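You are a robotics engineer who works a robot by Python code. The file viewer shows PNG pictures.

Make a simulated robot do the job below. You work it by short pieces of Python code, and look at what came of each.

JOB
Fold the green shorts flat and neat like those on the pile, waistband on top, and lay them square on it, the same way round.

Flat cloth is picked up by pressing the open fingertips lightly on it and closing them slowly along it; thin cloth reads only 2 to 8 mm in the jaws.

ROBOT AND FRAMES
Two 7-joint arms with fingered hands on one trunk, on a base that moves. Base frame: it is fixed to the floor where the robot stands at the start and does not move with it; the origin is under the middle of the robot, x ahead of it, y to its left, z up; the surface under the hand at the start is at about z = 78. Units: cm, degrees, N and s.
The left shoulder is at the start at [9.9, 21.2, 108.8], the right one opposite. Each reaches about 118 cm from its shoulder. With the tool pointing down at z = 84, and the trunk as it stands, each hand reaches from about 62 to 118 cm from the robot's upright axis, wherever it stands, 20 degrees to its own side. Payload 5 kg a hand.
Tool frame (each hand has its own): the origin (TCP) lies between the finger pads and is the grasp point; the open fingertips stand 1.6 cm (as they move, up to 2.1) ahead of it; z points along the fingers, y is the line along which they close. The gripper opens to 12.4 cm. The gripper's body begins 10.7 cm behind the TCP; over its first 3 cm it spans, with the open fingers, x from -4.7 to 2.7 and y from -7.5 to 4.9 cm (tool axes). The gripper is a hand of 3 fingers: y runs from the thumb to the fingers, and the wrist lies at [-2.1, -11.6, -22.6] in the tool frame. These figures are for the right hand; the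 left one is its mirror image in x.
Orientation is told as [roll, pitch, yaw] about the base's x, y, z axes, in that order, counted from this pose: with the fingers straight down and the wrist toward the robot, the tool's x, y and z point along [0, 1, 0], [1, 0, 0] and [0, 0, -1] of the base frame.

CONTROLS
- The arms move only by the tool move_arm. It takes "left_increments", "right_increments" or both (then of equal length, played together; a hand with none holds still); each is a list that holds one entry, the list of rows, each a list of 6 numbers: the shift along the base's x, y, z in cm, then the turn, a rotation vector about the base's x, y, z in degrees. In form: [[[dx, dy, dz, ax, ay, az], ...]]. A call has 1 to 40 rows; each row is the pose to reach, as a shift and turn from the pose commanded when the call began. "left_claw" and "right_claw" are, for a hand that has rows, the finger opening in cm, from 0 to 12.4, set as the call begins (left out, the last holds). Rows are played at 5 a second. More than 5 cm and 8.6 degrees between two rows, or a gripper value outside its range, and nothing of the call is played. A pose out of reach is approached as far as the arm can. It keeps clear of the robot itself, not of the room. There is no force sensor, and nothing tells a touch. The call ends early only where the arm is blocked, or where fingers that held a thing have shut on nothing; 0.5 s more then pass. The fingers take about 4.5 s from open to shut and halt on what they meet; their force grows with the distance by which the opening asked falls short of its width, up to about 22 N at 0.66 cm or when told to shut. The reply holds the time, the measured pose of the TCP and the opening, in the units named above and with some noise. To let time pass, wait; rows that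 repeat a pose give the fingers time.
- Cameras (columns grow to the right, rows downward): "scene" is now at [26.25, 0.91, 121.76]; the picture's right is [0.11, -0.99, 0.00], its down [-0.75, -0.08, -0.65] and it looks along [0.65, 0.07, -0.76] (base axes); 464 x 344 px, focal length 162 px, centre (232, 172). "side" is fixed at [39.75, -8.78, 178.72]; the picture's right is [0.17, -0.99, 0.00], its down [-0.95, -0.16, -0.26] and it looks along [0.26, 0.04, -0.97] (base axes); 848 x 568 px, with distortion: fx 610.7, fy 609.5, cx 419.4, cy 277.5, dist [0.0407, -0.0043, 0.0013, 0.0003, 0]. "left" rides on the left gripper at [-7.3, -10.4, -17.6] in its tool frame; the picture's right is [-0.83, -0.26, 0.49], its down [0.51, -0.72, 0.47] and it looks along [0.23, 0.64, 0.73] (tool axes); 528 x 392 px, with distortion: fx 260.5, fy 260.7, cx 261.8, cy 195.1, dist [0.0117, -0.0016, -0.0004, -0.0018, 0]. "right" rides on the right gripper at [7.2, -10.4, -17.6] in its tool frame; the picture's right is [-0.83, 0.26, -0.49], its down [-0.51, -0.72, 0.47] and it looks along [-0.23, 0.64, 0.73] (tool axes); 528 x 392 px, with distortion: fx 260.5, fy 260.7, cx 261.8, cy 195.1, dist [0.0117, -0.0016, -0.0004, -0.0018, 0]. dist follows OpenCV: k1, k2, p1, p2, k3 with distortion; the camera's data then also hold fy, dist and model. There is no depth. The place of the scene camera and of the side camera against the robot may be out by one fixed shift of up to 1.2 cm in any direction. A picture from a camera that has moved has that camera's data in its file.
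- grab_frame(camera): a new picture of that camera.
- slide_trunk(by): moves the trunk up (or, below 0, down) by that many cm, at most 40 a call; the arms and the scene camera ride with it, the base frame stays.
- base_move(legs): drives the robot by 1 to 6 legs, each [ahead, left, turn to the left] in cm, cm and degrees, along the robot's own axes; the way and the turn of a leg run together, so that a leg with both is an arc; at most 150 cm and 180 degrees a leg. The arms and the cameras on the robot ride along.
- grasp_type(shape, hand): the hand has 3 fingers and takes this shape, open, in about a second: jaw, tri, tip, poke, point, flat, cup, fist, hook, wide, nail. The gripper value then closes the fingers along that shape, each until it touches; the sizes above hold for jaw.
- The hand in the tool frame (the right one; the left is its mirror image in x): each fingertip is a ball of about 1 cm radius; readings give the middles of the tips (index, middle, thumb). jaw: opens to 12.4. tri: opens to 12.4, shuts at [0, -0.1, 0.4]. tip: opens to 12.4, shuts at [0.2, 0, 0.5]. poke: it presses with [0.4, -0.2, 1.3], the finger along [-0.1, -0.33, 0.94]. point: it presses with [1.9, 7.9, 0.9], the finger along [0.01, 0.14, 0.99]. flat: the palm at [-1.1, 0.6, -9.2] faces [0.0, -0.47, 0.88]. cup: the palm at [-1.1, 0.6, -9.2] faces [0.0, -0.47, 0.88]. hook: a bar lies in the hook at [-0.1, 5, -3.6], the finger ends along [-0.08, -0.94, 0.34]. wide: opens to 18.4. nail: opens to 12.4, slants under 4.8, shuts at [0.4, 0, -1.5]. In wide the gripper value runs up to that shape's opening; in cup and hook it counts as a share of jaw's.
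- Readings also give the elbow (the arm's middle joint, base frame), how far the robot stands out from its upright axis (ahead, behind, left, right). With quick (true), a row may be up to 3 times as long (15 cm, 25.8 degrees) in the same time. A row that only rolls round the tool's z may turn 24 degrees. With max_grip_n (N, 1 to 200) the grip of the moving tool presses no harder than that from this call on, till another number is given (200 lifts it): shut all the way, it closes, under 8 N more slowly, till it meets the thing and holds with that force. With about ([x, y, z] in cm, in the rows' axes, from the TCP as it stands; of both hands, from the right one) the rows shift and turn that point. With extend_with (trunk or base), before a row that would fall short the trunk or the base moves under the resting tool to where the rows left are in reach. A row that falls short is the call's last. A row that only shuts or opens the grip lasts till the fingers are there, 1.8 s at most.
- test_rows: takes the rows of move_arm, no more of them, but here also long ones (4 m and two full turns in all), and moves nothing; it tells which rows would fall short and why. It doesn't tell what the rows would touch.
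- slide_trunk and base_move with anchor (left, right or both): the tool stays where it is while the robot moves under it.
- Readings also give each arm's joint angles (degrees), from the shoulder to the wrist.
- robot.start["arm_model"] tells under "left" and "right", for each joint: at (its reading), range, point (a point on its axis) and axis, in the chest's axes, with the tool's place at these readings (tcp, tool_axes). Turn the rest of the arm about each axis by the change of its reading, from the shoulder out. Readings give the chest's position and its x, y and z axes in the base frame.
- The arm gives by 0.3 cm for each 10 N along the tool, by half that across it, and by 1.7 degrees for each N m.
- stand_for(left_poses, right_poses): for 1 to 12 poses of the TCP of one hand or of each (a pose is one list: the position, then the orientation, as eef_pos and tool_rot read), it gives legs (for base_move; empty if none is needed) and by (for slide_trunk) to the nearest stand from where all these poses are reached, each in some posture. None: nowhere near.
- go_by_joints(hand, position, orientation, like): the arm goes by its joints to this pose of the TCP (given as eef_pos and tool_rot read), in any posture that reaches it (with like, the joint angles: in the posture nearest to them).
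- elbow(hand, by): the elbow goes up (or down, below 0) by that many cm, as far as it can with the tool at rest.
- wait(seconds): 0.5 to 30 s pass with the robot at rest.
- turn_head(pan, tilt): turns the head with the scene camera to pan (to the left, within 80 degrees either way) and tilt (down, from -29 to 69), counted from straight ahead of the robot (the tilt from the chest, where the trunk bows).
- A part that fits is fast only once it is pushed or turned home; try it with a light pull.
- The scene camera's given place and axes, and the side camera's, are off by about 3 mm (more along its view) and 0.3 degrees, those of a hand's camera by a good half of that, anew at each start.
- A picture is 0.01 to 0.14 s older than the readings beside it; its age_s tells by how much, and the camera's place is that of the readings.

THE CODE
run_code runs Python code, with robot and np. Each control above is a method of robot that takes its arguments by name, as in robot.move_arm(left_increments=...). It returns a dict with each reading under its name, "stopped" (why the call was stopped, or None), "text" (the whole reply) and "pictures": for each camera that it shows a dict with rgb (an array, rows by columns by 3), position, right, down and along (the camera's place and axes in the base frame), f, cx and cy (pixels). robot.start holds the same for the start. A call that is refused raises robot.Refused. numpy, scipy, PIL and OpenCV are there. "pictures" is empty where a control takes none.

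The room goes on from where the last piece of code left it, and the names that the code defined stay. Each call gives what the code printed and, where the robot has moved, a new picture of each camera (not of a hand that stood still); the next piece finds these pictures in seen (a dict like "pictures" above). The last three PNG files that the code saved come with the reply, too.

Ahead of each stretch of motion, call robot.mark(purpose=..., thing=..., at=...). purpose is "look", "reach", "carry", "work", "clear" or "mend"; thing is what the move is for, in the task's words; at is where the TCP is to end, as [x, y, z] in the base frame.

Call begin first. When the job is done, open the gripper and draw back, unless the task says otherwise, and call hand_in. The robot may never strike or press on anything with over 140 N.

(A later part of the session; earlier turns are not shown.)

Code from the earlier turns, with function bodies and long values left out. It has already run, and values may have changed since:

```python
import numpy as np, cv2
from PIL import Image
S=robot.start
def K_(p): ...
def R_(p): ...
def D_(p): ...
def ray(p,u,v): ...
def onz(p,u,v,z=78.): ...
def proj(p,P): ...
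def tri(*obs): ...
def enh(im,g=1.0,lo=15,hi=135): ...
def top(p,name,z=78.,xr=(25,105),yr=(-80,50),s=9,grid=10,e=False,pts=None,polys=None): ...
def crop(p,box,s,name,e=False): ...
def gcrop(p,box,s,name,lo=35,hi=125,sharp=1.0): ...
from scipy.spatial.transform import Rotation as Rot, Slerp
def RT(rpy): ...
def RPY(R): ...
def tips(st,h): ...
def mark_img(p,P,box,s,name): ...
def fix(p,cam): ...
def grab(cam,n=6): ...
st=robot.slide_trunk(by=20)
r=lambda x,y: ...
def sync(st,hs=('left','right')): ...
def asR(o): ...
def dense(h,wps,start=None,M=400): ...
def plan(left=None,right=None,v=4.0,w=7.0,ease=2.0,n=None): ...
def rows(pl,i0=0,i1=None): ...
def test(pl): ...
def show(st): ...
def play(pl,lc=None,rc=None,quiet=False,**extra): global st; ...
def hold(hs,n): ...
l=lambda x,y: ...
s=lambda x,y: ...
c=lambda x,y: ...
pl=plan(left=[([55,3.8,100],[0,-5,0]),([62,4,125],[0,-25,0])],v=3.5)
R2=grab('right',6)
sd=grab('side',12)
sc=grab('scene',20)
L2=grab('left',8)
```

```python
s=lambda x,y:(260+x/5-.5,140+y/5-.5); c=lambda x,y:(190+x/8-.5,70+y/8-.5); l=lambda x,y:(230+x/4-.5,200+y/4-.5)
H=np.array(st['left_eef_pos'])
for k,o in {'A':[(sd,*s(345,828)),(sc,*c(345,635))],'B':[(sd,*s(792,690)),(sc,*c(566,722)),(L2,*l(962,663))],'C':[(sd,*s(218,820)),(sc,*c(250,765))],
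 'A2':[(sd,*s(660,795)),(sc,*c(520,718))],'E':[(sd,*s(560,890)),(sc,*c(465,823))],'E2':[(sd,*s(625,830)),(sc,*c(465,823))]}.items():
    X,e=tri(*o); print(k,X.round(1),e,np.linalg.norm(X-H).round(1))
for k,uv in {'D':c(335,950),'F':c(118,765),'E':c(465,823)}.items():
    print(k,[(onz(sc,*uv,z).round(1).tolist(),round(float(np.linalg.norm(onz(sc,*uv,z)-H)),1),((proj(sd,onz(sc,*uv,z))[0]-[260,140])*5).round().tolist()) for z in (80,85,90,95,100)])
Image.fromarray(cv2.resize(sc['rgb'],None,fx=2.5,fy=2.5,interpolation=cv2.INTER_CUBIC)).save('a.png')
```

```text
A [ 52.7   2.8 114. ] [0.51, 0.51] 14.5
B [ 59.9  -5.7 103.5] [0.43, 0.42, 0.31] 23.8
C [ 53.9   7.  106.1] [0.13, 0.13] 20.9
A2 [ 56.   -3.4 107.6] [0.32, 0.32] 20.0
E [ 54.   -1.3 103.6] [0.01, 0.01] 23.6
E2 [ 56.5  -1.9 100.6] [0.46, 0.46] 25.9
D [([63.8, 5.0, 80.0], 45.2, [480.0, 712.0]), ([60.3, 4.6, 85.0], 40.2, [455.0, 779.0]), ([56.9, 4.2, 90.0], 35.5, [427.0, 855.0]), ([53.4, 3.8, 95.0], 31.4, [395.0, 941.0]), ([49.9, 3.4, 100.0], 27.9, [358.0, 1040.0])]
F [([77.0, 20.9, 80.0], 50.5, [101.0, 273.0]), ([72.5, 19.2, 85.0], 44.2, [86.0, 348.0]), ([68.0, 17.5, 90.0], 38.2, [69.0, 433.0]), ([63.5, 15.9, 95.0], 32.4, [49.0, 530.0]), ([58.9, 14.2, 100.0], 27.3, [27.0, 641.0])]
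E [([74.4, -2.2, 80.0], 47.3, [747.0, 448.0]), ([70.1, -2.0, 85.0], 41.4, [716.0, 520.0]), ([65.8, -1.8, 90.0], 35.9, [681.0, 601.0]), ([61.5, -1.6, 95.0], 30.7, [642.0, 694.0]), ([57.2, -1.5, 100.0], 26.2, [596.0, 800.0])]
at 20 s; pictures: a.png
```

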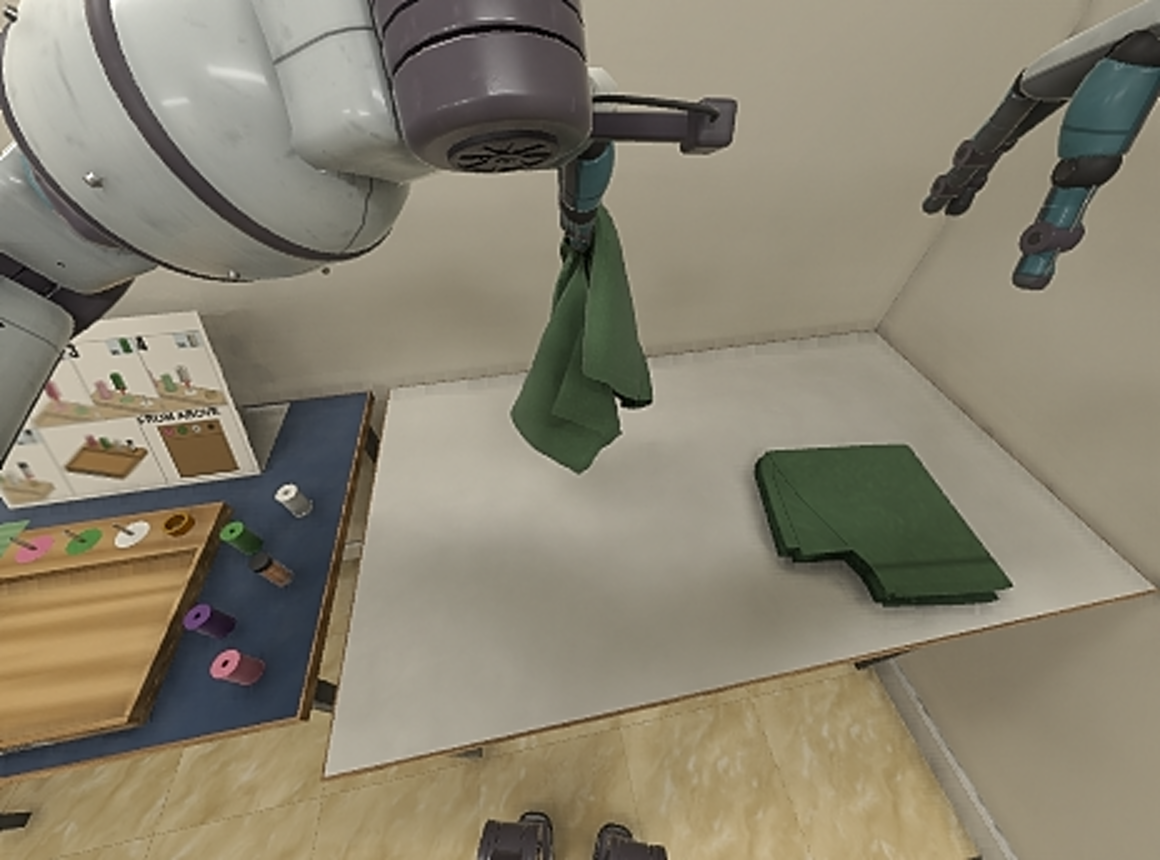

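```python
from scipy.optimize import least_squares
AM=S['arm_model']
def chest(st): return np.array(st['chest position']),np.array(st['chest axes']).T
def fk(h,q,st_=None):
    m=AM[h]; R=np.eye(3); t=np.zeros(3); pts=[]
    for i in range(7):
        a=np.array(m['axis'][i]); p=np.array(m['point'][i]); pts.append(R@p+t)
        Ri=Rot.from_rotvec(a/np.linalg.norm(a)*np.radians(q[i]-m['at'][i])).as_matrix()
        t=R@(p-Ri@p)+t; R=R@Ri
    c,C=chest(st_ or st)
    return c+C@(R@np.array(m['tcp'])+t), C@R@np.array(m['tool_axes']).T, np.array([c+C@p for p in pts])
for h in('left','right'):
    p,R,J=fk(h,st[h+'_joint angles']); print(p.round(1),RPY(R).round(1),J.round(0).tolist())
def ik(h,p,o,q0=None,st_=None,wq=0.003):
    R=asR(o); rg=np.array(AM[h]['range']); q0=np.array(q0 if q0 is not None else st[h+'_joint angles'],float)
    mid=rg.mean(1); half=(rg[:,1]-rg[:,0])/2
    def f(q):
        a,B,_=fk(h,q,st_)
        return np.r_[a-p,Rot.from_matrix(B@R.T).as_rotvec(degrees=True)*.5,wq*(q-q0),0.3*((q-mid)/half)**4]
    r=least_squares(f,np.clip(q0,rg[:,0]+1,rg[:,1]-1),bounds=(rg[:,0],rg[:,1]),max_nfev=40)
    a,B,J=fk(h,r.x,st_)
    return r.x,np.linalg.norm(a-p),np.degrees(Rot.from_matrix(B@R.T).magnitude()),J
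O_T=np.array([16.6,30.4]); TA=np.radians(16.8); U=np.array([np.cos(TA),np.sin(TA)]); V=np.array([-np.sin(TA),np.cos(TA)])
def uv_(p): d=np.array(p)[...,:2]-O_T; return np.stack([d@U,d@V],-1)
def T(u,v,z): return np.r_[O_T+u*U+v*V,z]
def sim(pl,step=3,st_=None,q0=None):
    for h,L in pl.items():
        q=(q0 or {}).get(h)
        for i in list(range(0,len(L)-1,step))+[len(L)-1]:
            q,e,er,J=ik(h,L[i][0],L[i][1],q,st_)
            print(h,i,L[i][0].round(0),RPY(L[i][1]).round(0),'q',q.round(0),'err %.1f %.1f'%(e,er),'elb',J[3].round(0),'wr',J[5].round(0))
pl=plan(left=[([62,14,132],[0,-25,-110])]); sim(pl); test(pl)
```

```text
[ 61.9   4.1 125.1] [ -0.1 -24.8   0.1] [[6.0, 13.0, 129.0], [6.0, 21.0, 129.0], [17.0, 30.0, 128.0], [45.0, 48.0, 127.0], [47.0, 35.0, 132.0], [42.0, 6.0, 141.0], [47.0, 6.0, 138.0]]
[ 60.3 -31.9 127.1] [ 0.   0.2 -0.4] [[6.0, -13.0, 129.0], [6.0, -21.0, 129.0], [12.0, -34.0, 127.0], [28.0, -64.0, 125.0], [36.0, -56.0, 133.0], [49.0, -34.0, 150.0], [52.0, -34.0, 145.0]]
left 0 [ 62.   4. 125.] [ -0. -25.  -2.] q [122.  42. -81. 137.  44. -96.  87.] err 0.0 0.0 elb [ 43.  51. 136.] wr [ 42.   7. 141.]
left 3 [ 62.   6. 126.] [  0. -25. -21.] q [119.  54. -76. 137.  51. -73.  68.] err 0.0 0.0 elb [ 37.  58. 133.] wr [ 44.  15. 142.]
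left 6 [ 62.   8. 128.] [  0. -25. -41.] q [115.  62. -70. 131.  71. -52.  38.] err 0.0 0.0 elb [ 32.  62. 131.] wr [ 48.  23. 143.]
left 9 [ 62.  10. 129.] [  0. -25. -62.] q [105.  62. -59. 121. 101. -50.  -2.] err 0.0 0.0 elb [ 31.  62. 127.] wr [ 54.  28. 144.]
left 12 [ 62.  11. 130.] [ -0. -25. -82.] q [ 96.  55. -46. 109. 121. -67. -29.] err 0.0 0.0 elb [ 35.  59. 123.] wr [ 61.  32. 146.]
left 15 [ 62.  13. 132.] [   0.  -25. -103.] q [ 96.  46. -41.  97. 131. -86. -44.] err 0.0 0.0 elb [ 40.  54. 121.] wr [ 69.  32. 147.]
left 17 [ 62.  14. 132.] [   0.  -25. -110.] q [ 97.  44. -42.  93. 134. -92. -48.] err 0.0 0.0 elb [ 41.  53. 121.] wr [ 71.  32. 148.]
18 rows: every row is in reach
left fingertips at the last pose, as now bent (base frame): [[61.3, 13.5, 131.9], [63.2, 13.0, 132.0], [62.5, 15.0, 131.2]]
at 20 s; pictures: scene, side
```

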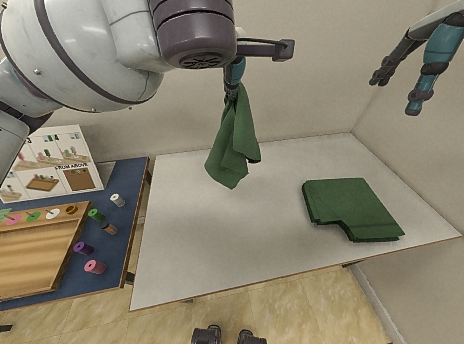

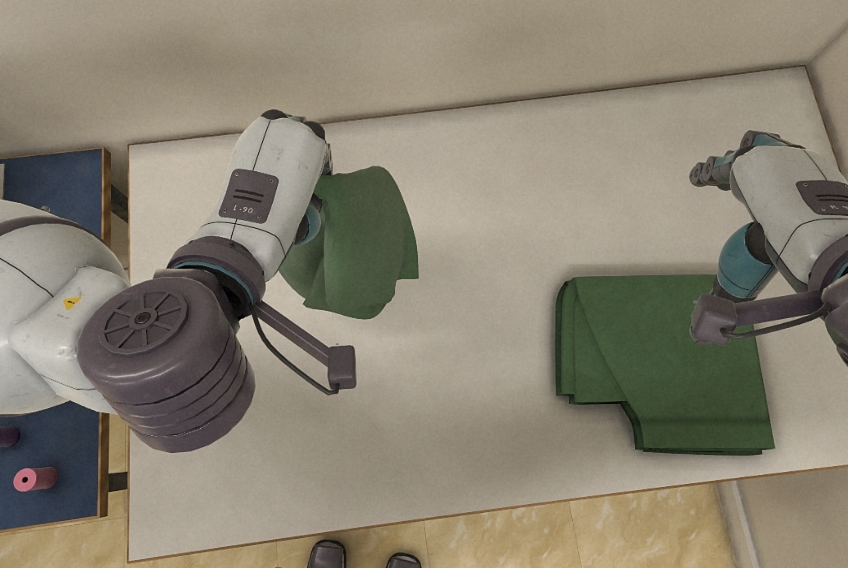

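```python
pl=plan(left=[([60,13,130],[0,-25,-110])],right=[([58,-19,108],[0,-30,50])],w=6)
sim({'right':pl['right']},6)
robot.mark(purpose='reach',thing='waistband of the green shorts',at=[58,-19,108])
play(pl,rc=9)
```

```text
right 0 [ 60. -32. 127.] [0. 0. 0.] q [ 107.   70.  -54.  125. -103.   93. -131.] err 0.0 0.0 elb [ 25. -65. 129.] wr [ 49. -34. 149.]
right 6 [ 60. -28. 121.] [ 3. -9. 15.] q [ 101.   78.  -59.  132. -105.   69. -138.] err 0.0 0.0 elb [ 19. -67. 128.] wr [ 46. -35. 141.]
right 12 [ 59. -24. 115.] [  3. -19.  30.] q [  95.   83.  -66.  135. -109.   44. -150.] err 0.0 0.0 elb [ 15. -68. 127.] wr [ 45. -36. 132.]
right 18 [ 58. -20. 109.] [  1. -28.  47.] q [  95.   83.  -79.  134. -103.   21. -172.] err 0.0 0.0 elb [ 15. -68. 126.] wr [ 46. -37. 123.]
right 20 [ 58. -19. 108.] [  0. -30.  50.] q [ 139.   81. -129.  133. -103.   11. -172.] err 0.1 0.3 elb [ 16. -68. 131.] wr [ 46. -37. 122.]
t 27.1 stopped: None
left [59.95, 12.97, 130.13] [0.1, -25.0, -110.0] gap 0.0 q [97.6, 47.4, -46.3, 98.0, 136.5, -87.0, -49.8] elb [39.71, 54.71, 121.9]
right [57.92, -19.02, 108.21] [-0.2, -30.3, 49.9] gap 9.12 q [146.1, 80.6, -135.9, 133.3, -103.0, 9.9, -172.0] elb [15.89, -68.01, 132.0]
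at 27 s; pictures: scene, right, left, side
```

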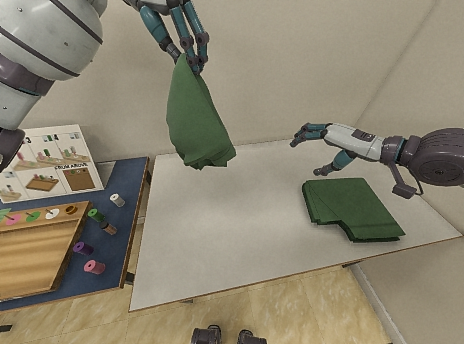

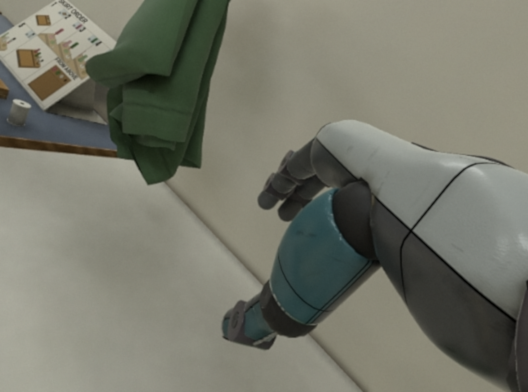

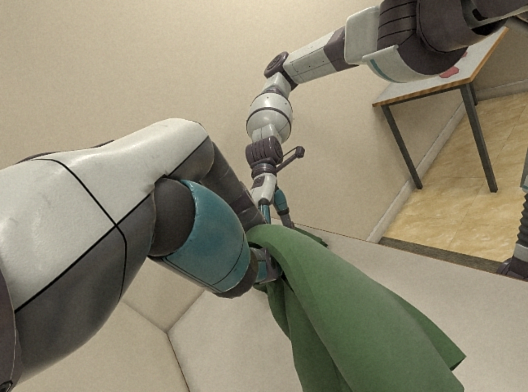

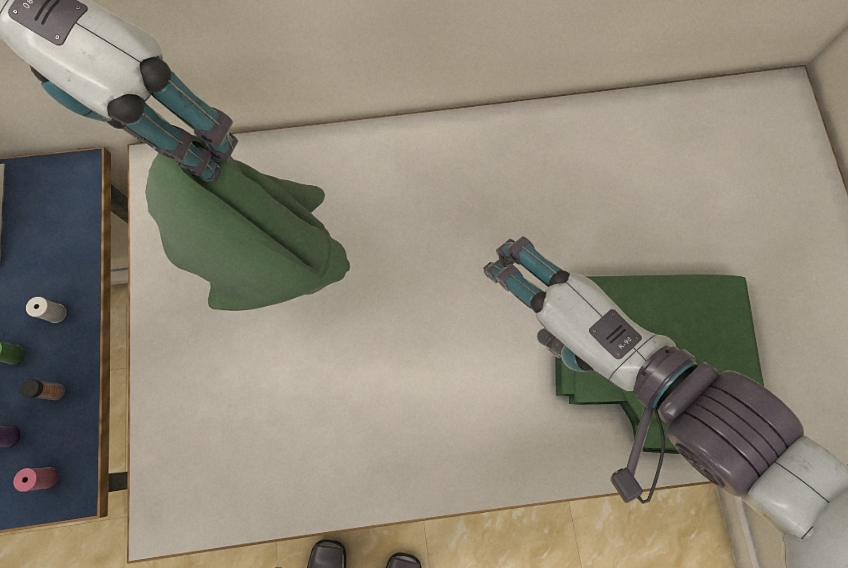

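```python
import time
time.sleep(2.5)
sd=grab('side',12); sc=grab('scene',20); R2=grab('right',14)
gcrop(sd,(135,135,365,325),5,'a.png',25,135,0.7)
gcrop(sc,(155,45,250,180),8,'b.png',15,125,0.5)
gcrop(R2,(70,0,245,195),6,'c.png',10,100,0.8)
```

```text
at 28 s; pictures: a.png, b.png, c.png
```

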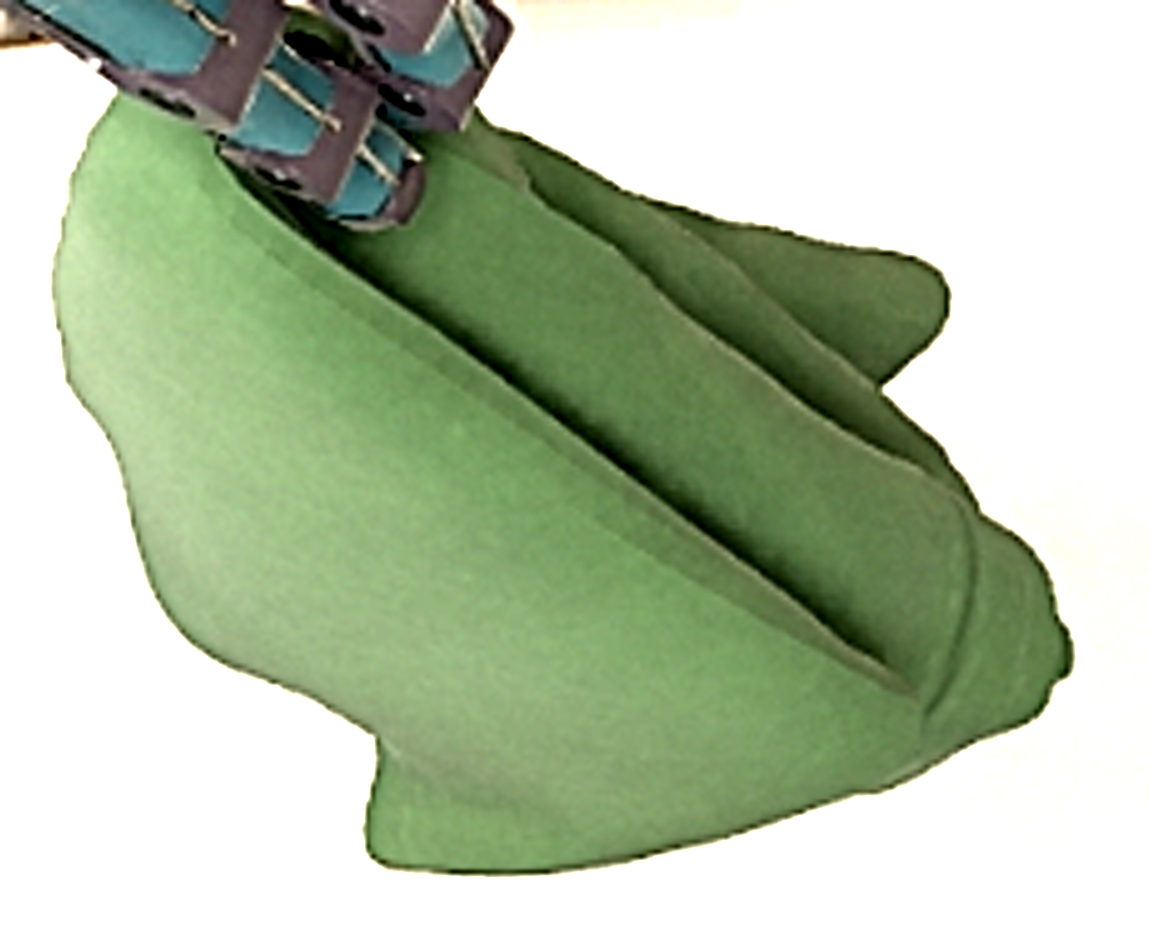

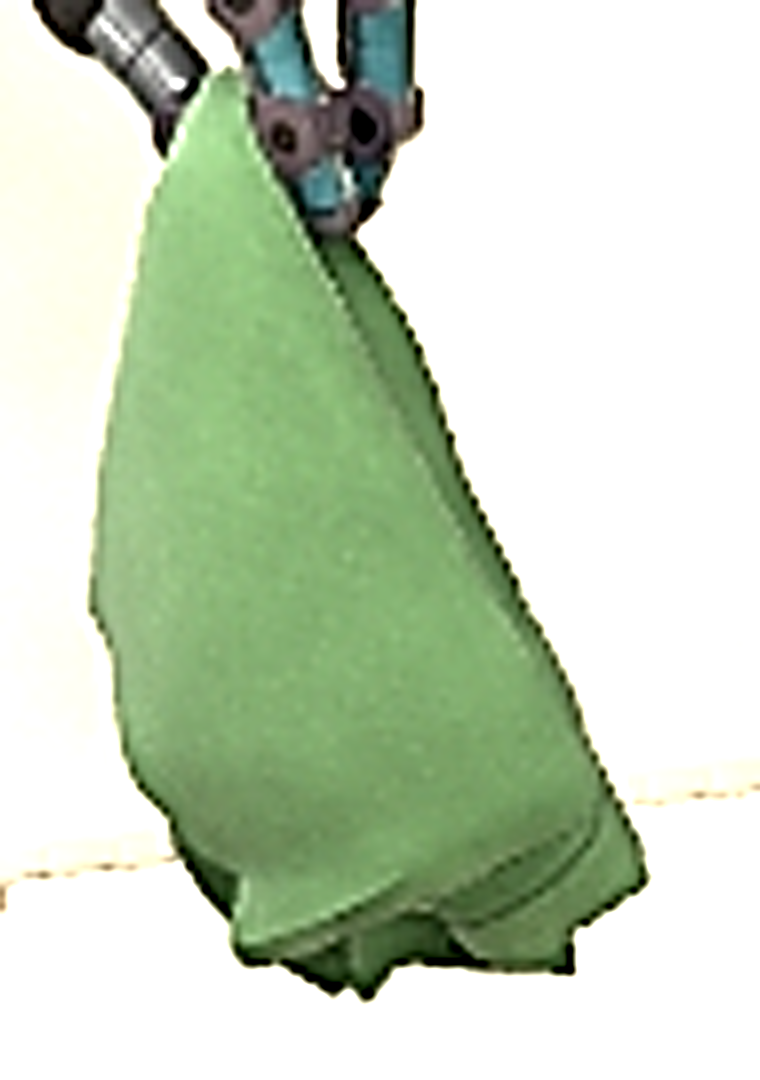

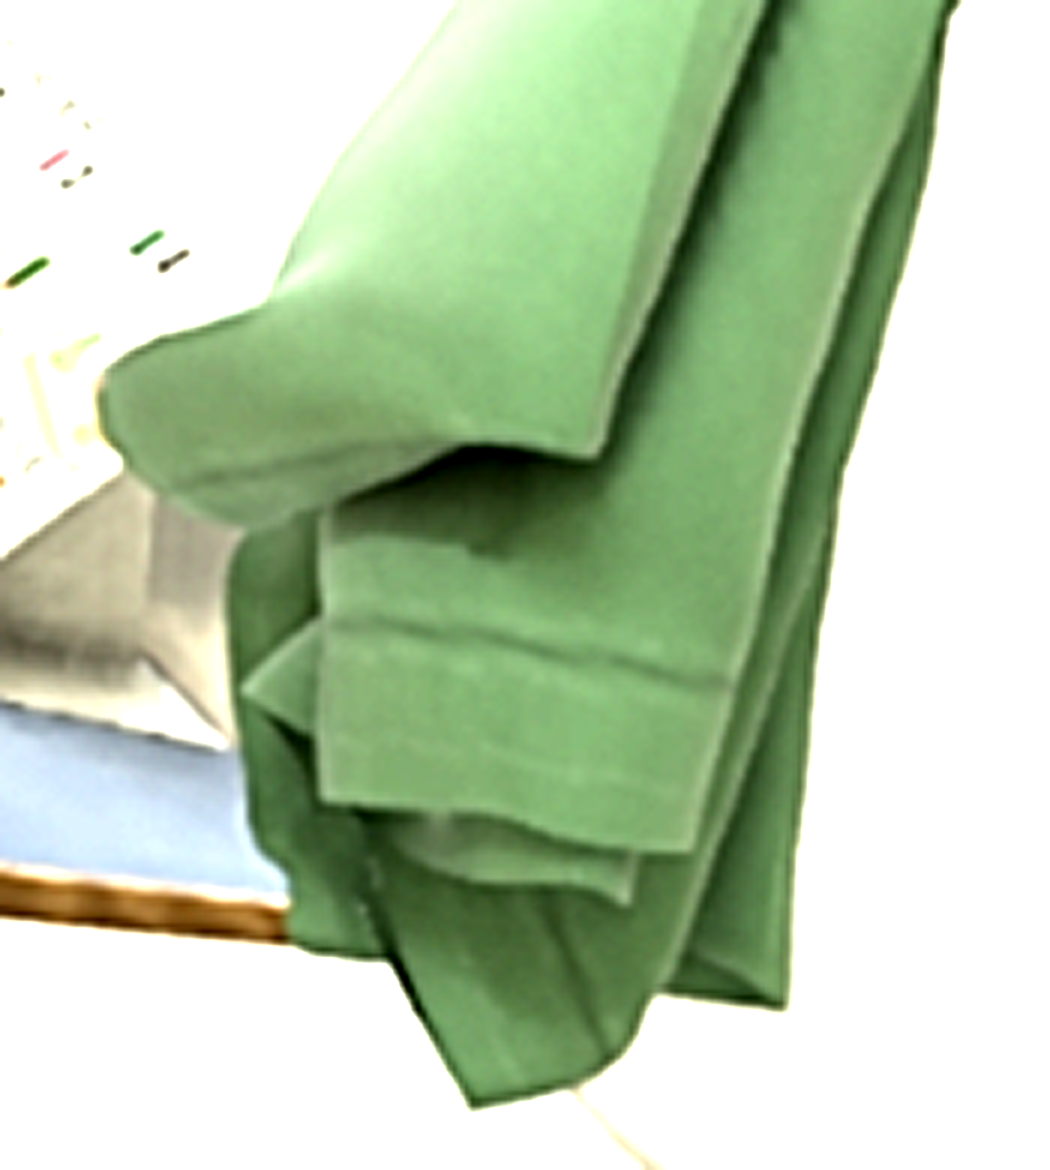

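```python
s=lambda x,y:(135+x/5-.5,135+y/5-.5); c=lambda x,y:(155+x/8-.5,45+y/8-.5); r=lambda x,y:(70+x/6-.5,y/6-.5)
H=np.array(st['left_eef_pos'])
def epi(p,uv,others,ds):
    d=ray(p,*uv)
    for t in ds:
        X=p['position']+d*t
        print('   ',t,X.round(1),'dH %.1f'%np.linalg.norm(X-H),[((proj(q,X)[0]+.5-o)*k).round().tolist() for q,o,k in others])
oth=[(sc,np.array([155,45]),8),(sd,np.array([135,135]),5)]
for k,uv in {'W1':r(475,1105),'fl':r(325,800),'fr':r(695,850),'w2':r(630,903),'far':r(787,1007),'tip':r(243,690),'legc':r(597,458)}.items():
    print(k); epi(R2,uv,oth,[38,41,44,47,50,53,56,59])
```

```text
W1
    38 [ 58.3   0.6 100.2] dH 32.4 [[699.0, 996.0], [1152.0, 772.0]]
    41 [59.7  2.9 98.8] dH 32.9 [[650.0, 990.0], [1084.0, 722.0]]
    44 [61.   5.1 97.4] dH 33.7 [[604.0, 985.0], [1019.0, 675.0]]
    47 [62.4  7.4 95.9] dH 34.7 [[562.0, 980.0], [956.0, 630.0]]
    50 [63.8  9.7 94.5] dH 36.0 [[522.0, 976.0], [896.0, 586.0]]
    53 [65.2 11.9 93.1] dH 37.4 [[485.0, 972.0], [838.0, 544.0]]
    56 [66.5 14.2 91.7] dH 39.0 [[450.0, 968.0], [783.0, 504.0]]
    59 [67.9 16.4 90.3] dH 40.8 [[417.0, 964.0], [729.0, 466.0]]
fl
    38 [ 54.5   4.7 104.4] dH 27.6 [[594.0, 989.0], [946.0, 850.0]]
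    41 [ 55.6   7.3 103.3] dH 27.8 [[535.0, 982.0], [861.0, 802.0]]
    44 [ 56.6   9.9 102.2] dH 28.3 [[480.0, 976.0], [778.0, 756.0]]
    47 [ 57.7  12.5 101.1] dH 29.1 [[428.0, 970.0], [699.0, 711.0]]
    50 [ 58.8  15.  100. ] dH 30.2 [[379.0, 965.0], [622.0, 668.0]]
    53 [59.9 17.6 98.9] dH 31.6 [[333.0, 960.0], [548.0, 626.0]]
    56 [61.  20.2 97.8] dH 33.1 [[289.0, 955.0], [477.0, 586.0]]
    59 [62.  22.8 96.7] dH 34.9 [[248.0, 950.0], [407.0, 547.0]]
fr
    38 [ 61.    2.3 107. ] dH 25.5 [[672.0, 834.0], [1084.0, 586.0]]
    41 [ 62.6   4.6 106.1] dH 25.6 [[618.0, 821.0], [1006.0, 521.0]]
    44 [ 64.2   7.  105.2] dH 25.9 [[568.0, 809.0], [931.0, 459.0]]
    47 [ 65.8   9.4 104.4] dH 26.7 [[522.0, 798.0], [858.0, 398.0]]
    50 [ 67.4  11.8 103.5] dH 27.7 [[478.0, 787.0], [787.0, 340.0]]
    53 [ 69.   14.2 102.6] dH 29.0 [[437.0, 777.0], [719.0, 284.0]]
    56 [ 70.6  16.6 101.7] dH 30.6 [[398.0, 768.0], [653.0, 229.0]]
    59 [ 72.2  18.9 100.8] dH 32.3 [[361.0, 759.0], [589.0, 176.0]]
w2
    38 [ 60.2   2.1 105.3] dH 27.1 [[671.0, 878.0], [1089.0, 639.0]]
    41 [ 61.7   4.5 104.3] dH 27.2 [[619.0, 867.0], [1013.0, 579.0]]
    44 [ 63.2   6.9 103.3] dH 27.7 [[570.0, 857.0], [939.0, 521.0]]
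    47 [ 64.7   9.3 102.3] dH 28.5 [[524.0, 848.0], [869.0, 465.0]]
    50 [ 66.3  11.6 101.3] dH 29.6 [[481.0, 839.0], [800.0, 411.0]]
    53 [ 67.8  14.  100.2] dH 30.9 [[440.0, 831.0], [734.0, 359.0]]
    56 [69.3 16.4 99.2] dH 32.5 [[402.0, 823.0], [670.0, 309.0]]
    59 [70.8 18.8 98.2] dH 34.2 [[366.0, 815.0], [609.0, 260.0]]
far
    38 [ 63.4  -0.4 105.1] dH 28.6 [[735.0, 835.0], [1213.0, 535.0]]
    41 [ 65.2   1.8 104. ] dH 28.9 [[687.0, 823.0], [1145.0, 470.0]]
    44 [ 67.   4. 103.] dH 29.5 [[642.0, 812.0], [1080.0, 407.0]]
    47 [ 68.8   6.2 101.9] dH 30.3 [[600.0, 801.0], [1017.0, 346.0]]
    50 [ 70.6   8.4 100.9] dH 31.4 [[561.0, 792.0], [956.0, 288.0]]
    53 [72.4 10.5 99.9] dH 32.8 [[525.0, 782.0], [898.0, 232.0]]
    56 [74.1 12.7 98.8] dH 34.4 [[491.0, 774.0], [841.0, 177.0]]
    59 [75.9 14.9 97.8] dH 36.1 [[458.0, 766.0], [787.0, 125.0]]
tip
    38 [ 52.7   5.9 105.6] dH 26.5 [[557.0, 999.0], [875.0, 902.0]]
    41 [ 53.7   8.6 104.6] dH 26.6 [[494.0, 992.0], [783.0, 856.0]]
    44 [ 54.6  11.2 103.6] dH 27.1 [[435.0, 986.0], [695.0, 811.0]]
    47 [ 55.5  13.9 102.7] dH 27.8 [[379.0, 981.0], [609.0, 768.0]]
    50 [ 56.5  16.6 101.7] dH 28.9 [[326.0, 975.0], [526.0, 726.0]]
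    53 [ 57.4  19.3 100.7] dH 30.2 [[275.0, 970.0], [446.0, 686.0]]
    56 [58.3 21.9 99.7] dH 31.8 [[228.0, 965.0], [368.0, 647.0]]
    59 [59.3 24.6 98.7] dH 33.5 [[183.0, 961.0], [292.0, 609.0]]
legc
    38 [ 57.    6.1 113.1] dH 18.6 [[562.0, 771.0], [851.0, 645.0]]
    41 [ 58.3   8.7 112.7] dH 18.0 [[495.0, 753.0], [749.0, 578.0]]
    44 [ 59.6  11.4 112.3] dH 17.9 [[431.0, 736.0], [649.0, 512.0]]
    47 [ 60.8  14.1 111.9] dH 18.3 [[371.0, 720.0], [551.0, 447.0]]
    50 [ 62.1  16.8 111.4] dH 19.2 [[314.0, 705.0], [456.0, 384.0]]
    53 [ 63.4  19.5 111. ] dH 20.5 [[260.0, 691.0], [362.0, 322.0]]
    56 [ 64.7  22.2 110.6] dH 22.1 [[208.0, 677.0], [270.0, 261.0]]
    59 [ 65.9  24.9 110.2] dH 23.9 [[159.0, 664.0], [181.0, 202.0]]
at 28 s; pictures: none, as the robot has not moved
```

```python
def ori(z,y):
    z=np.array(z,float); z/=np.linalg.norm(z); y=np.array(y,float); y=y-z*(y@z); y/=np.linalg.norm(y); return np.stack([np.cross(y,z),y,z],1)
def dirv(hd,el=0): hd,el=np.radians([hd,el]); return np.array([np.cos(hd)*np.cos(el),np.sin(hd)*np.cos(el),np.sin(el)])
def best(h,p,R,seeds):
    out=[]
    for q0 in seeds:
        q,e,er,J=ik(h,np.array(p,float),R,q0)
        if e<.4 and er<1: out.append('q%s elb%s wr%s'%(q.round(0).astype(int).tolist(),J[3].round(0).astype(int).tolist(),J[5].round(0).astype(int).tolist()))
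        else: out.append('no(%.1f,%.1f)'%(e,er))
    return ' | '.join(out)
seeds=[st['right_joint angles'],[95,70,-60,125,-100,60,-130]]
for P in ([57,5,105],[68,0,112]):
  for hd in (-20,20,45,70,100):
    for el in (-30,0,25):
        for sg in (-1,1):
            if sg==1 and hd>20: continue
            R=ori(dirv(hd,el),dirv(hd+90*sg))
            print(P,hd,el,'shake' if sg<0 else 'pron',best('right',P,R,seeds[1:]))
```

```text
[57, 5, 105] -20 -30 shake q[138, -13, -127, 111, -86, 110, 64] elb[49, -8, 146] wr[42, 23, 114]
[57, 5, 105] -20 -30 pron q[143, 11, -133, 140, -164, 80, -115] elb[48, -28, 150] wr[36, 1, 118]
[57, 5, 105] -20 0 shake no(1.7,5.0)
[57, 5, 105] -20 0 pron no(0.7,2.0)
[57, 5, 105] -20 25 shake no(6.4,18.8)
[57, 5, 105] -20 25 pron no(4.5,13.4)
[57, 5, 105] 20 -30 shake q[132, 3, -126, 133, -131, 112, 45] elb[52, -21, 142] wr[34, 9, 114]
[57, 5, 105] 20 -30 pron no(0.8,3.3)
[57, 5, 105] 20 0 shake no(3.5,13.8)
[57, 5, 105] 20 0 pron no(6.4,27.3)
[57, 5, 105] 20 25 shake q[8, -9, -35, 117, -116, -44, -172] elb[-3, -11, 82] wr[35, 9, 94]
[57, 5, 105] 20 25 pron no(11.3,46.5)
[57, 5, 105] 45 -30 shake q[126, 21, -126, 142, -164, 100, 18] elb[51, -36, 137] wr[34, -1, 114]
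[57, 5, 105] 45 0 shake no(1.1,4.3)
[57, 5, 105] 45 25 shake q[3, -10, -22, 124, -124, -8, -150] elb[-7, -11, 83] wr[35, -1, 94]
[57, 5, 105] 70 -30 shake no(0.6,2.7)
[57, 5, 105] 70 0 shake q[13, 1, -15, 135, -150, 39, -116] elb[1, -21, 81] wr[38, -12, 103]
[57, 5, 105] 70 25 shake q[34, 36, -52, 124, -82, -31, -149] elb[16, -47, 89] wr[39, -9, 94]
[57, 5, 105] 100 -30 shake q[61, 48, -51, 130, -127, 41, -99] elb[29, -55, 103] wr[49, -17, 114]
[57, 5, 105] 100 0 shake q[60, 52, -63, 123, -97, 1, -118] elb[27, -57, 104] wr[50, -19, 103]
[57, 5, 105] 100 25 shake q[66, 49, -81, 115, -116, -31, -88] elb[30, -55, 104] wr[49, -16, 94]
[68, 0, 112] -20 -30 shake q[142, -3, -128, 106, -94, 109, 48] elb[49, -16, 150] wr[53, 18, 121]
[68, 0, 112] -20 -30 pron q[124, 38, -107, 132, -160, 69, -155] elb[45, -48, 135] wr[47, -5, 125]
[68, 0, 112] -20 0 shake q[140, -17, -142, 103, -98, 115, 72] elb[47, -5, 147] wr[51, 19, 110]
[68, 0, 112] -20 0 pron no(2.2,7.6)
[68, 0, 112] -20 25 shake no(2.4,13.0)
[68, 0, 112] -20 25 pron no(4.8,14.7)
[68, 0, 112] 20 -30 shake q[126, 23, -113, 128, -145, 109, 16] elb[50, -37, 137] wr[45, 4, 121]
[68, 0, 112] 20 -30 pron q[138, 48, -124, 125, -160, 9, -172] elb[38, -55, 141] wr[55, -17, 125]
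[68, 0, 112] 20 0 shake q[135, 5, -140, 127, -154, 115, 59] elb[51, -23, 144] wr[43, 3, 110]
[68, 0, 112] 20 0 pron no(4.9,22.8)
[68, 0, 112] 20 25 shake no(0.5,2.1)
[68, 0, 112] 20 25 pron no(9.4,43.6)
[68, 0, 112] 45 -30 shake q[114, 41, -102, 134, -164, 86, -11] elb[44, -50, 129] wr[45, -6, 121]
[68, 0, 112] 45 0 shake no(1.3,5.6)
[68, 0, 112] 45 25 shake q[17, -21, -8, 122, -147, 11, -128] elb[5, -4, 84] wr[46, -6, 101]
[68, 0, 112] 70 -30 shake q[63, 41, -43, 131, -153, 64, -71] elb[32, -51, 102] wr[50, -15, 121]
[68, 0, 112] 70 0 shake q[32, 10, -12, 127, -147, 44, -102] elb[17, -29, 82] wr[49, -17, 110]
[68, 0, 112] 70 25 shake q[26, 8, -14, 119, -123, 15, -117] elb[12, -27, 81] wr[50, -14, 101]
[68, 0, 112] 100 -30 shake q[81, 52, -60, 116, -103, 35, -111] elb[34, -57, 114] wr[60, -22, 121]
[68, 0, 112] 100 0 shake q[54, 42, -36, 112, -77, 26, -136] elb[28, -52, 98] wr[61, -24, 110]
[68, 0, 112] 100 25 shake q[37, 16, -13, 107, -70, 39, -148] elb[21, -33, 84] wr[60, -21, 101]
at 28 s; pictures: none, as the robot has not moved
```

```python
Rh=ori(dirv(100,-20),dirv(10))
pl=plan(right=[([64,-7,97],Rh)],w=6.5); sim(pl,4); test(pl)
```

```text
right 0 [ 58. -19. 108.] [  2. -30.  49.] q [ 140.   81. -129.  133. -102.   11. -172.] err 0.0 0.2 elb [ 17. -68. 131.] wr [ 46. -37. 121.]
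right 4 [ 60. -15. 104.] [ 27. -26.  32.] q [ 108.   76. -102.  126.  -84.   10. -171.] err 0.0 0.1 elb [ 21. -67. 127.] wr [ 50. -35. 117.]
right 8 [ 62. -11. 101.] [ 50. -15.  18.] q [  75.   68.  -70.  119.  -75.   15. -164.] err 0.0 0.0 elb [ 23. -64. 117.] wr [ 54. -33. 110.]
right 12 [64. -7. 97.] [69. -1. 10.] q [  56.   58.  -52.  113.  -74.   21. -153.] err 0.0 0.0 elb [ 23. -60. 106.] wr [ 56. -31. 103.]
right 13 [64. -7. 97.] [70.  0. 10.] q [  50.   54.  -43.  112.  -79.   26. -149.] err 0.0 0.0 elb [ 22. -58. 103.] wr [ 56. -31. 103.]
14 rows: every row is in reach
right fingertips at the last pose, as now bent (base frame): [[69.2, -5.3, 97.8], [69.3, -6.1, 95.6], [58.3, -7.6, 97.1]]
at 28 s; pictures: scene, side
```

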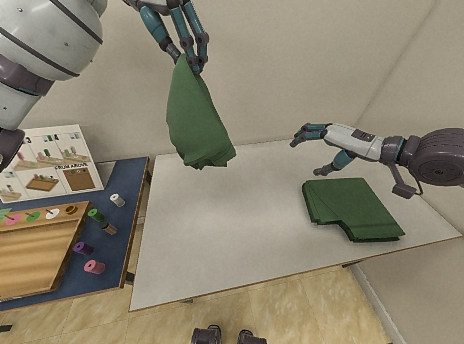

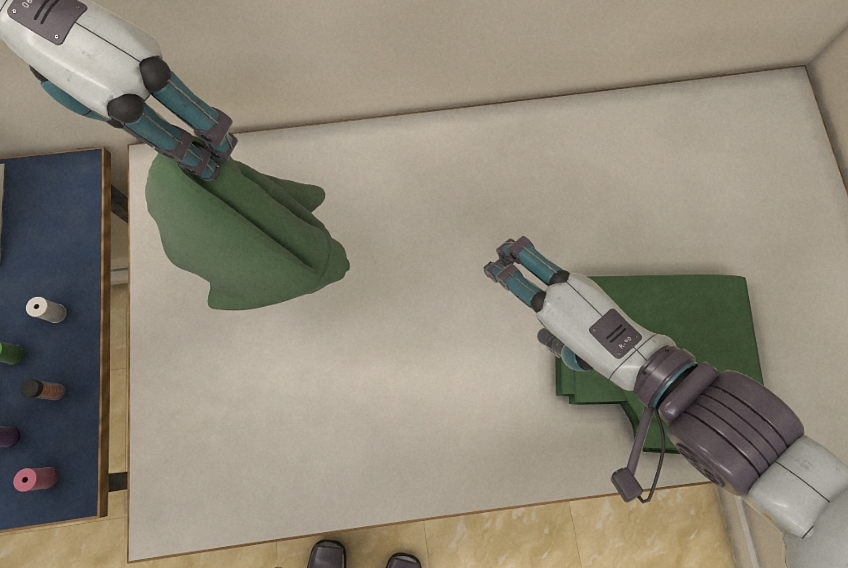

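```python
robot.mark(purpose='reach',thing='waistband of the green shorts',at=[64,-7,97])
play(pl)
time.sleep(1)
R3=grab('right',12); sd3=grab('side',6); sc3=grab('scene',10)
gcrop(R3,(20,0,340,392),3,'a.png',10,100,0.8)
```

```text
t 31.2 stopped: None
left [59.91, 12.99, 130.15] [0.2, -25.0, -110.0] gap 0.0 q [97.6, 47.4, -46.2, 98.1, 136.4, -87.0, -49.7] elb [39.69, 54.59, 121.89]
right [63.86, -7.01, 97.19] [69.8, 0.0, 10.0] gap 9.12 q [67.1, 60.8, -66.6, 112.5, -61.1, 14.3, -160.0] elb [25.29, -61.32, 110.71]
at 32 s; pictures: scene, right, side, a.png
```

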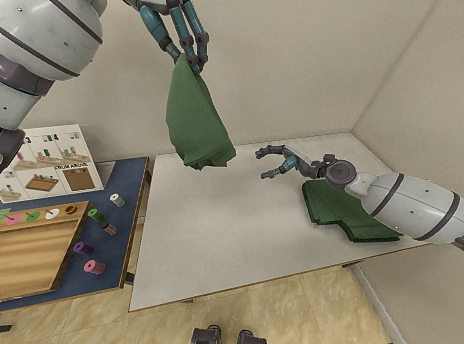

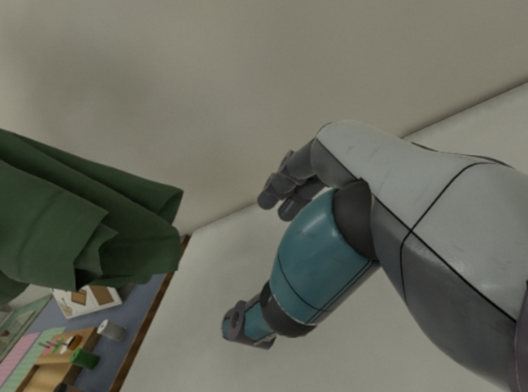

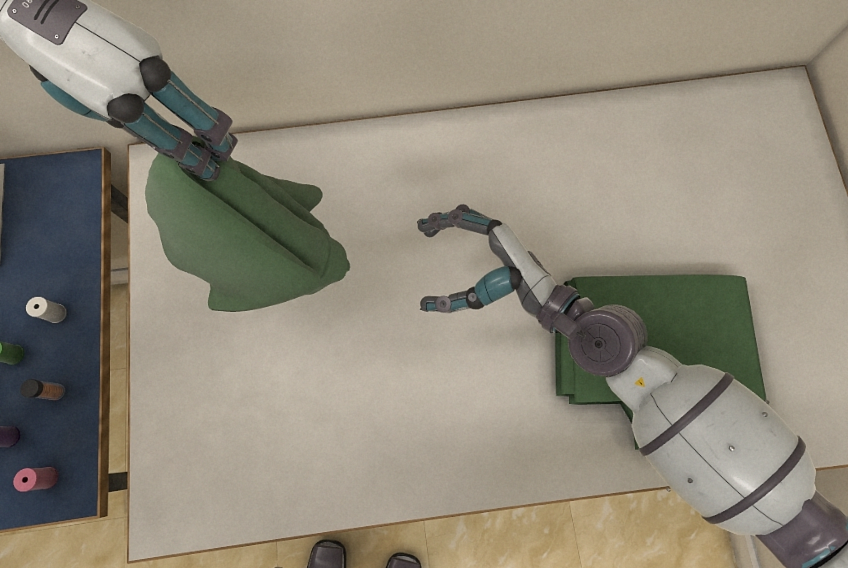

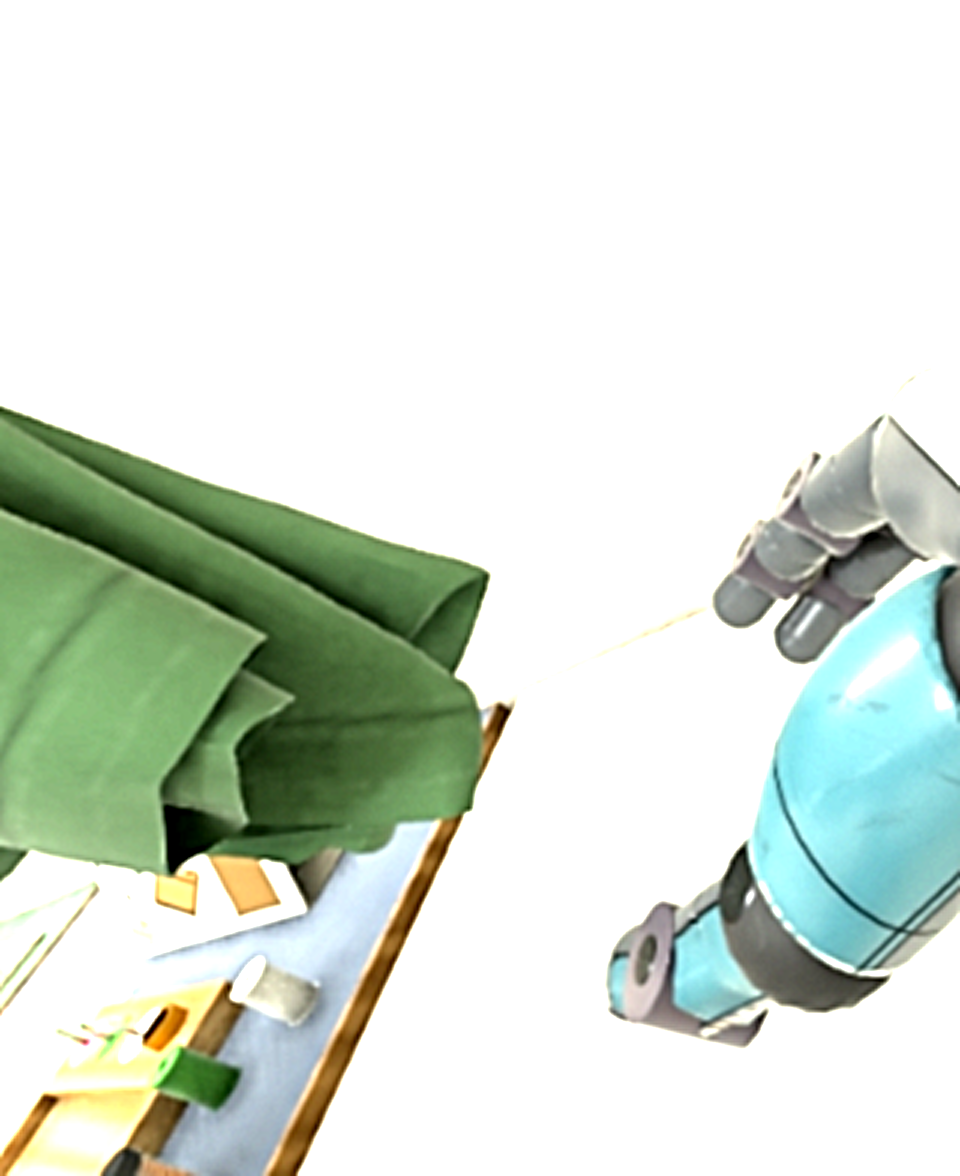

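```python
r3=lambda x,y:(20+x/3-.5,y/3-.5)
W={}
for k,o in {'W1':[(R2,*r(475,1105)),(R3,*r3(471,808))],'lineend':[(R2,*r(607,1055)),(R3,*r3(478,709))],'fl':[(R2,*r(325,800)),(R3,*r3(166,872))],'fr':[(R2,*r(695,850)),(R3,*r3(266,637))],
 'w2':[(R2,*r(630,903)),(R3,*r3(294,697))],'far':[(R2,*r(787,1007)),(R3,*r3(489,573))],'D':[(R2,*r(292,945)),(R3,*r3(385,845))]}.items():
    X,e=tri(*o); W[k]=X; print(k,X.round(1),e,np.linalg.norm(X-H).round(1))
# points along the waist edge and the line: intersect epipolar with the edge seen in R3
def on_curve(pA,uvA,pB,curve):
    d=ray(pA,*uvA); ts=np.arange(25,70,.1); X=pA['position']+ts[:,None]*d; q=proj(pB,X)
    c=np.array(curve); cc=np.vstack([np.linspace(c[i],c[i+1],100) for i in range(len(c)-1)])
    D=np.linalg.norm(q[:,None]-cc[None],axis=2).min(1); i=D.argmin(); return X[i].round(1),D[i].round(1)
print('edge',on_curve(R2,r(392,960),R3,[r3(471,808),r3(400,822),r3(250,826)]))
print('edge',on_curve(R2,r(432,1035),R3,[r3(471,808),r3(400,822),r3(250,826)]))
print('line',on_curve(R2,r(550,915),R3,[r3(478,709),r3(370,720),r3(260,738)]))
print('ridge',on_curve(R2,r(680,950),R3,[r3(470,685),r3(400,640),r3(200,530)]))
gcrop(R3,(40,170,200,310),7,'a.png',10,90,0.8)
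```

```text
W1 [61.6  6.1 96.8] [0.01, 0.01] 34.1
lineend [65.1  7.3 98.3] [0.09, 0.09] 32.7
fl [ 55.5   7.  103.6] [0.18, 0.18] 27.6
fr [ 62.    3.7 106.5] [0.01, 0.01] 25.5
w2 [ 61.    3.4 104.8] [0.03, 0.03] 27.1
far [ 70.3   8.  101. ] [0.07, 0.07] 31.3
D [60.1 16.1 94.8] [0.02, 0.02] 35.4
edge (array([59.9,  9.9, 98.4]), np.float64(0.1))
edge (array([60.7,  7.9, 97.5]), np.float64(0.1))
line (array([ 62.3,   8.4, 101.6]), np.float64(0.0))
ridge (array([ 65.4,   7.2, 102.3]), np.float64(0.1))
at 32 s; pictures: a.png
```

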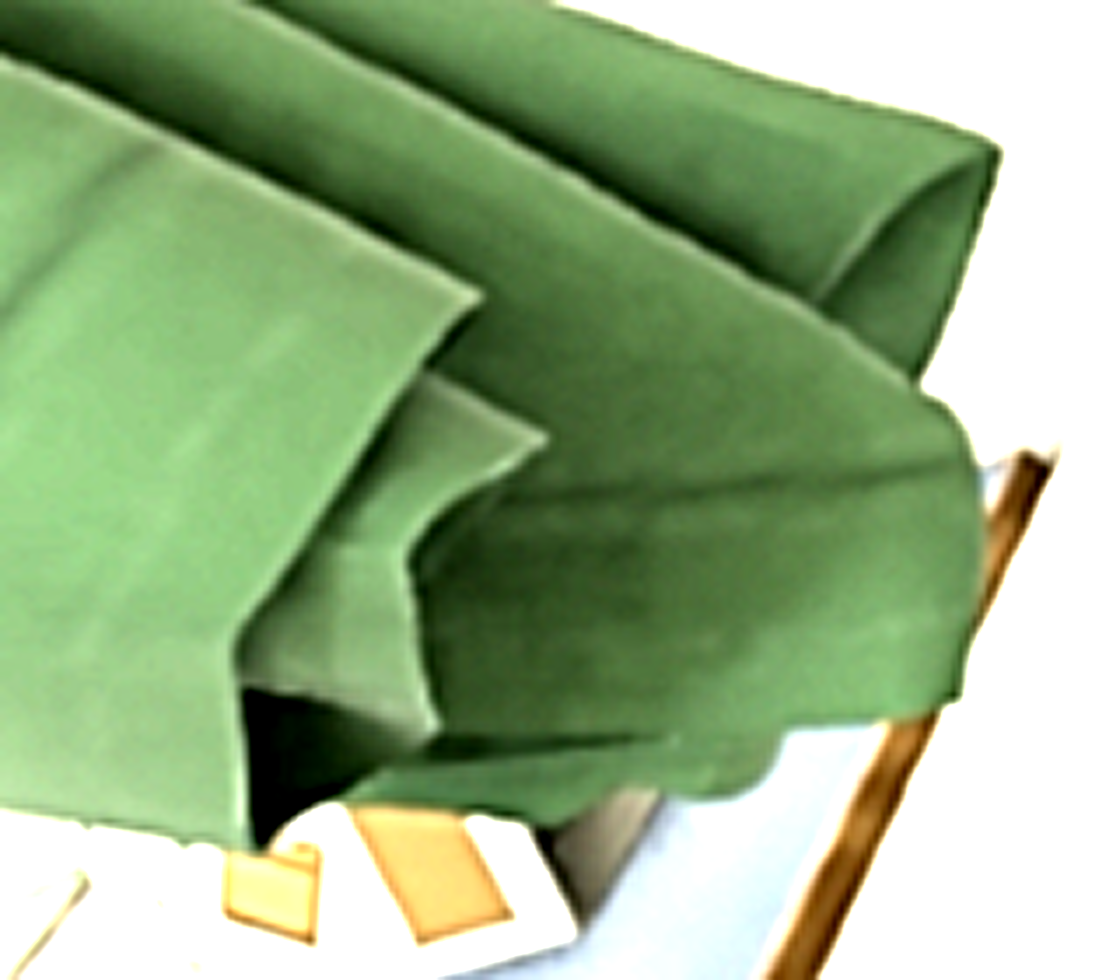

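```python
Rg=ori(dirv(98,-12),dirv(8,-15))
pl=plan(right=[([63.2,1,98.6],Rg),([62.4,8.0,98.7],Rg)],v=2.5,w=6); test(pl)
robot.mark(purpose='reach',thing='waistband of the green shorts',at=[62.4,8.0,98.7])
play(pl,rc=8.3)
R4=grab('right',6)
gcrop(R4,(100,90,380,392),3.5,'a.png',10,100,0.6)
```

```text
9 rows: every row is in reach
right fingertips at the last pose, as now bent (base frame): [[67.7, 9.1, 98.2], [67.2, 8.6, 96.0], [56.8, 8.0, 100.2]]
t 33.9 stopped: None
left [59.93, 12.99, 130.13] [0.1, -25.0, -110.0] gap 0.0 q [97.5, 47.4, -46.2, 98.1, 136.3, -87.0, -49.8] elb [39.69, 54.59, 121.89]
right [62.3, 8.06, 98.87] [77.4, 14.2, 4.6] gap 8.4 q [61.8, 44.8, -60.5, 117.8, -128.8, 24.8, -81.6] elb [30.08, -52.69, 101.59]
at 34 s; pictures: scene, right, side, a.png
```

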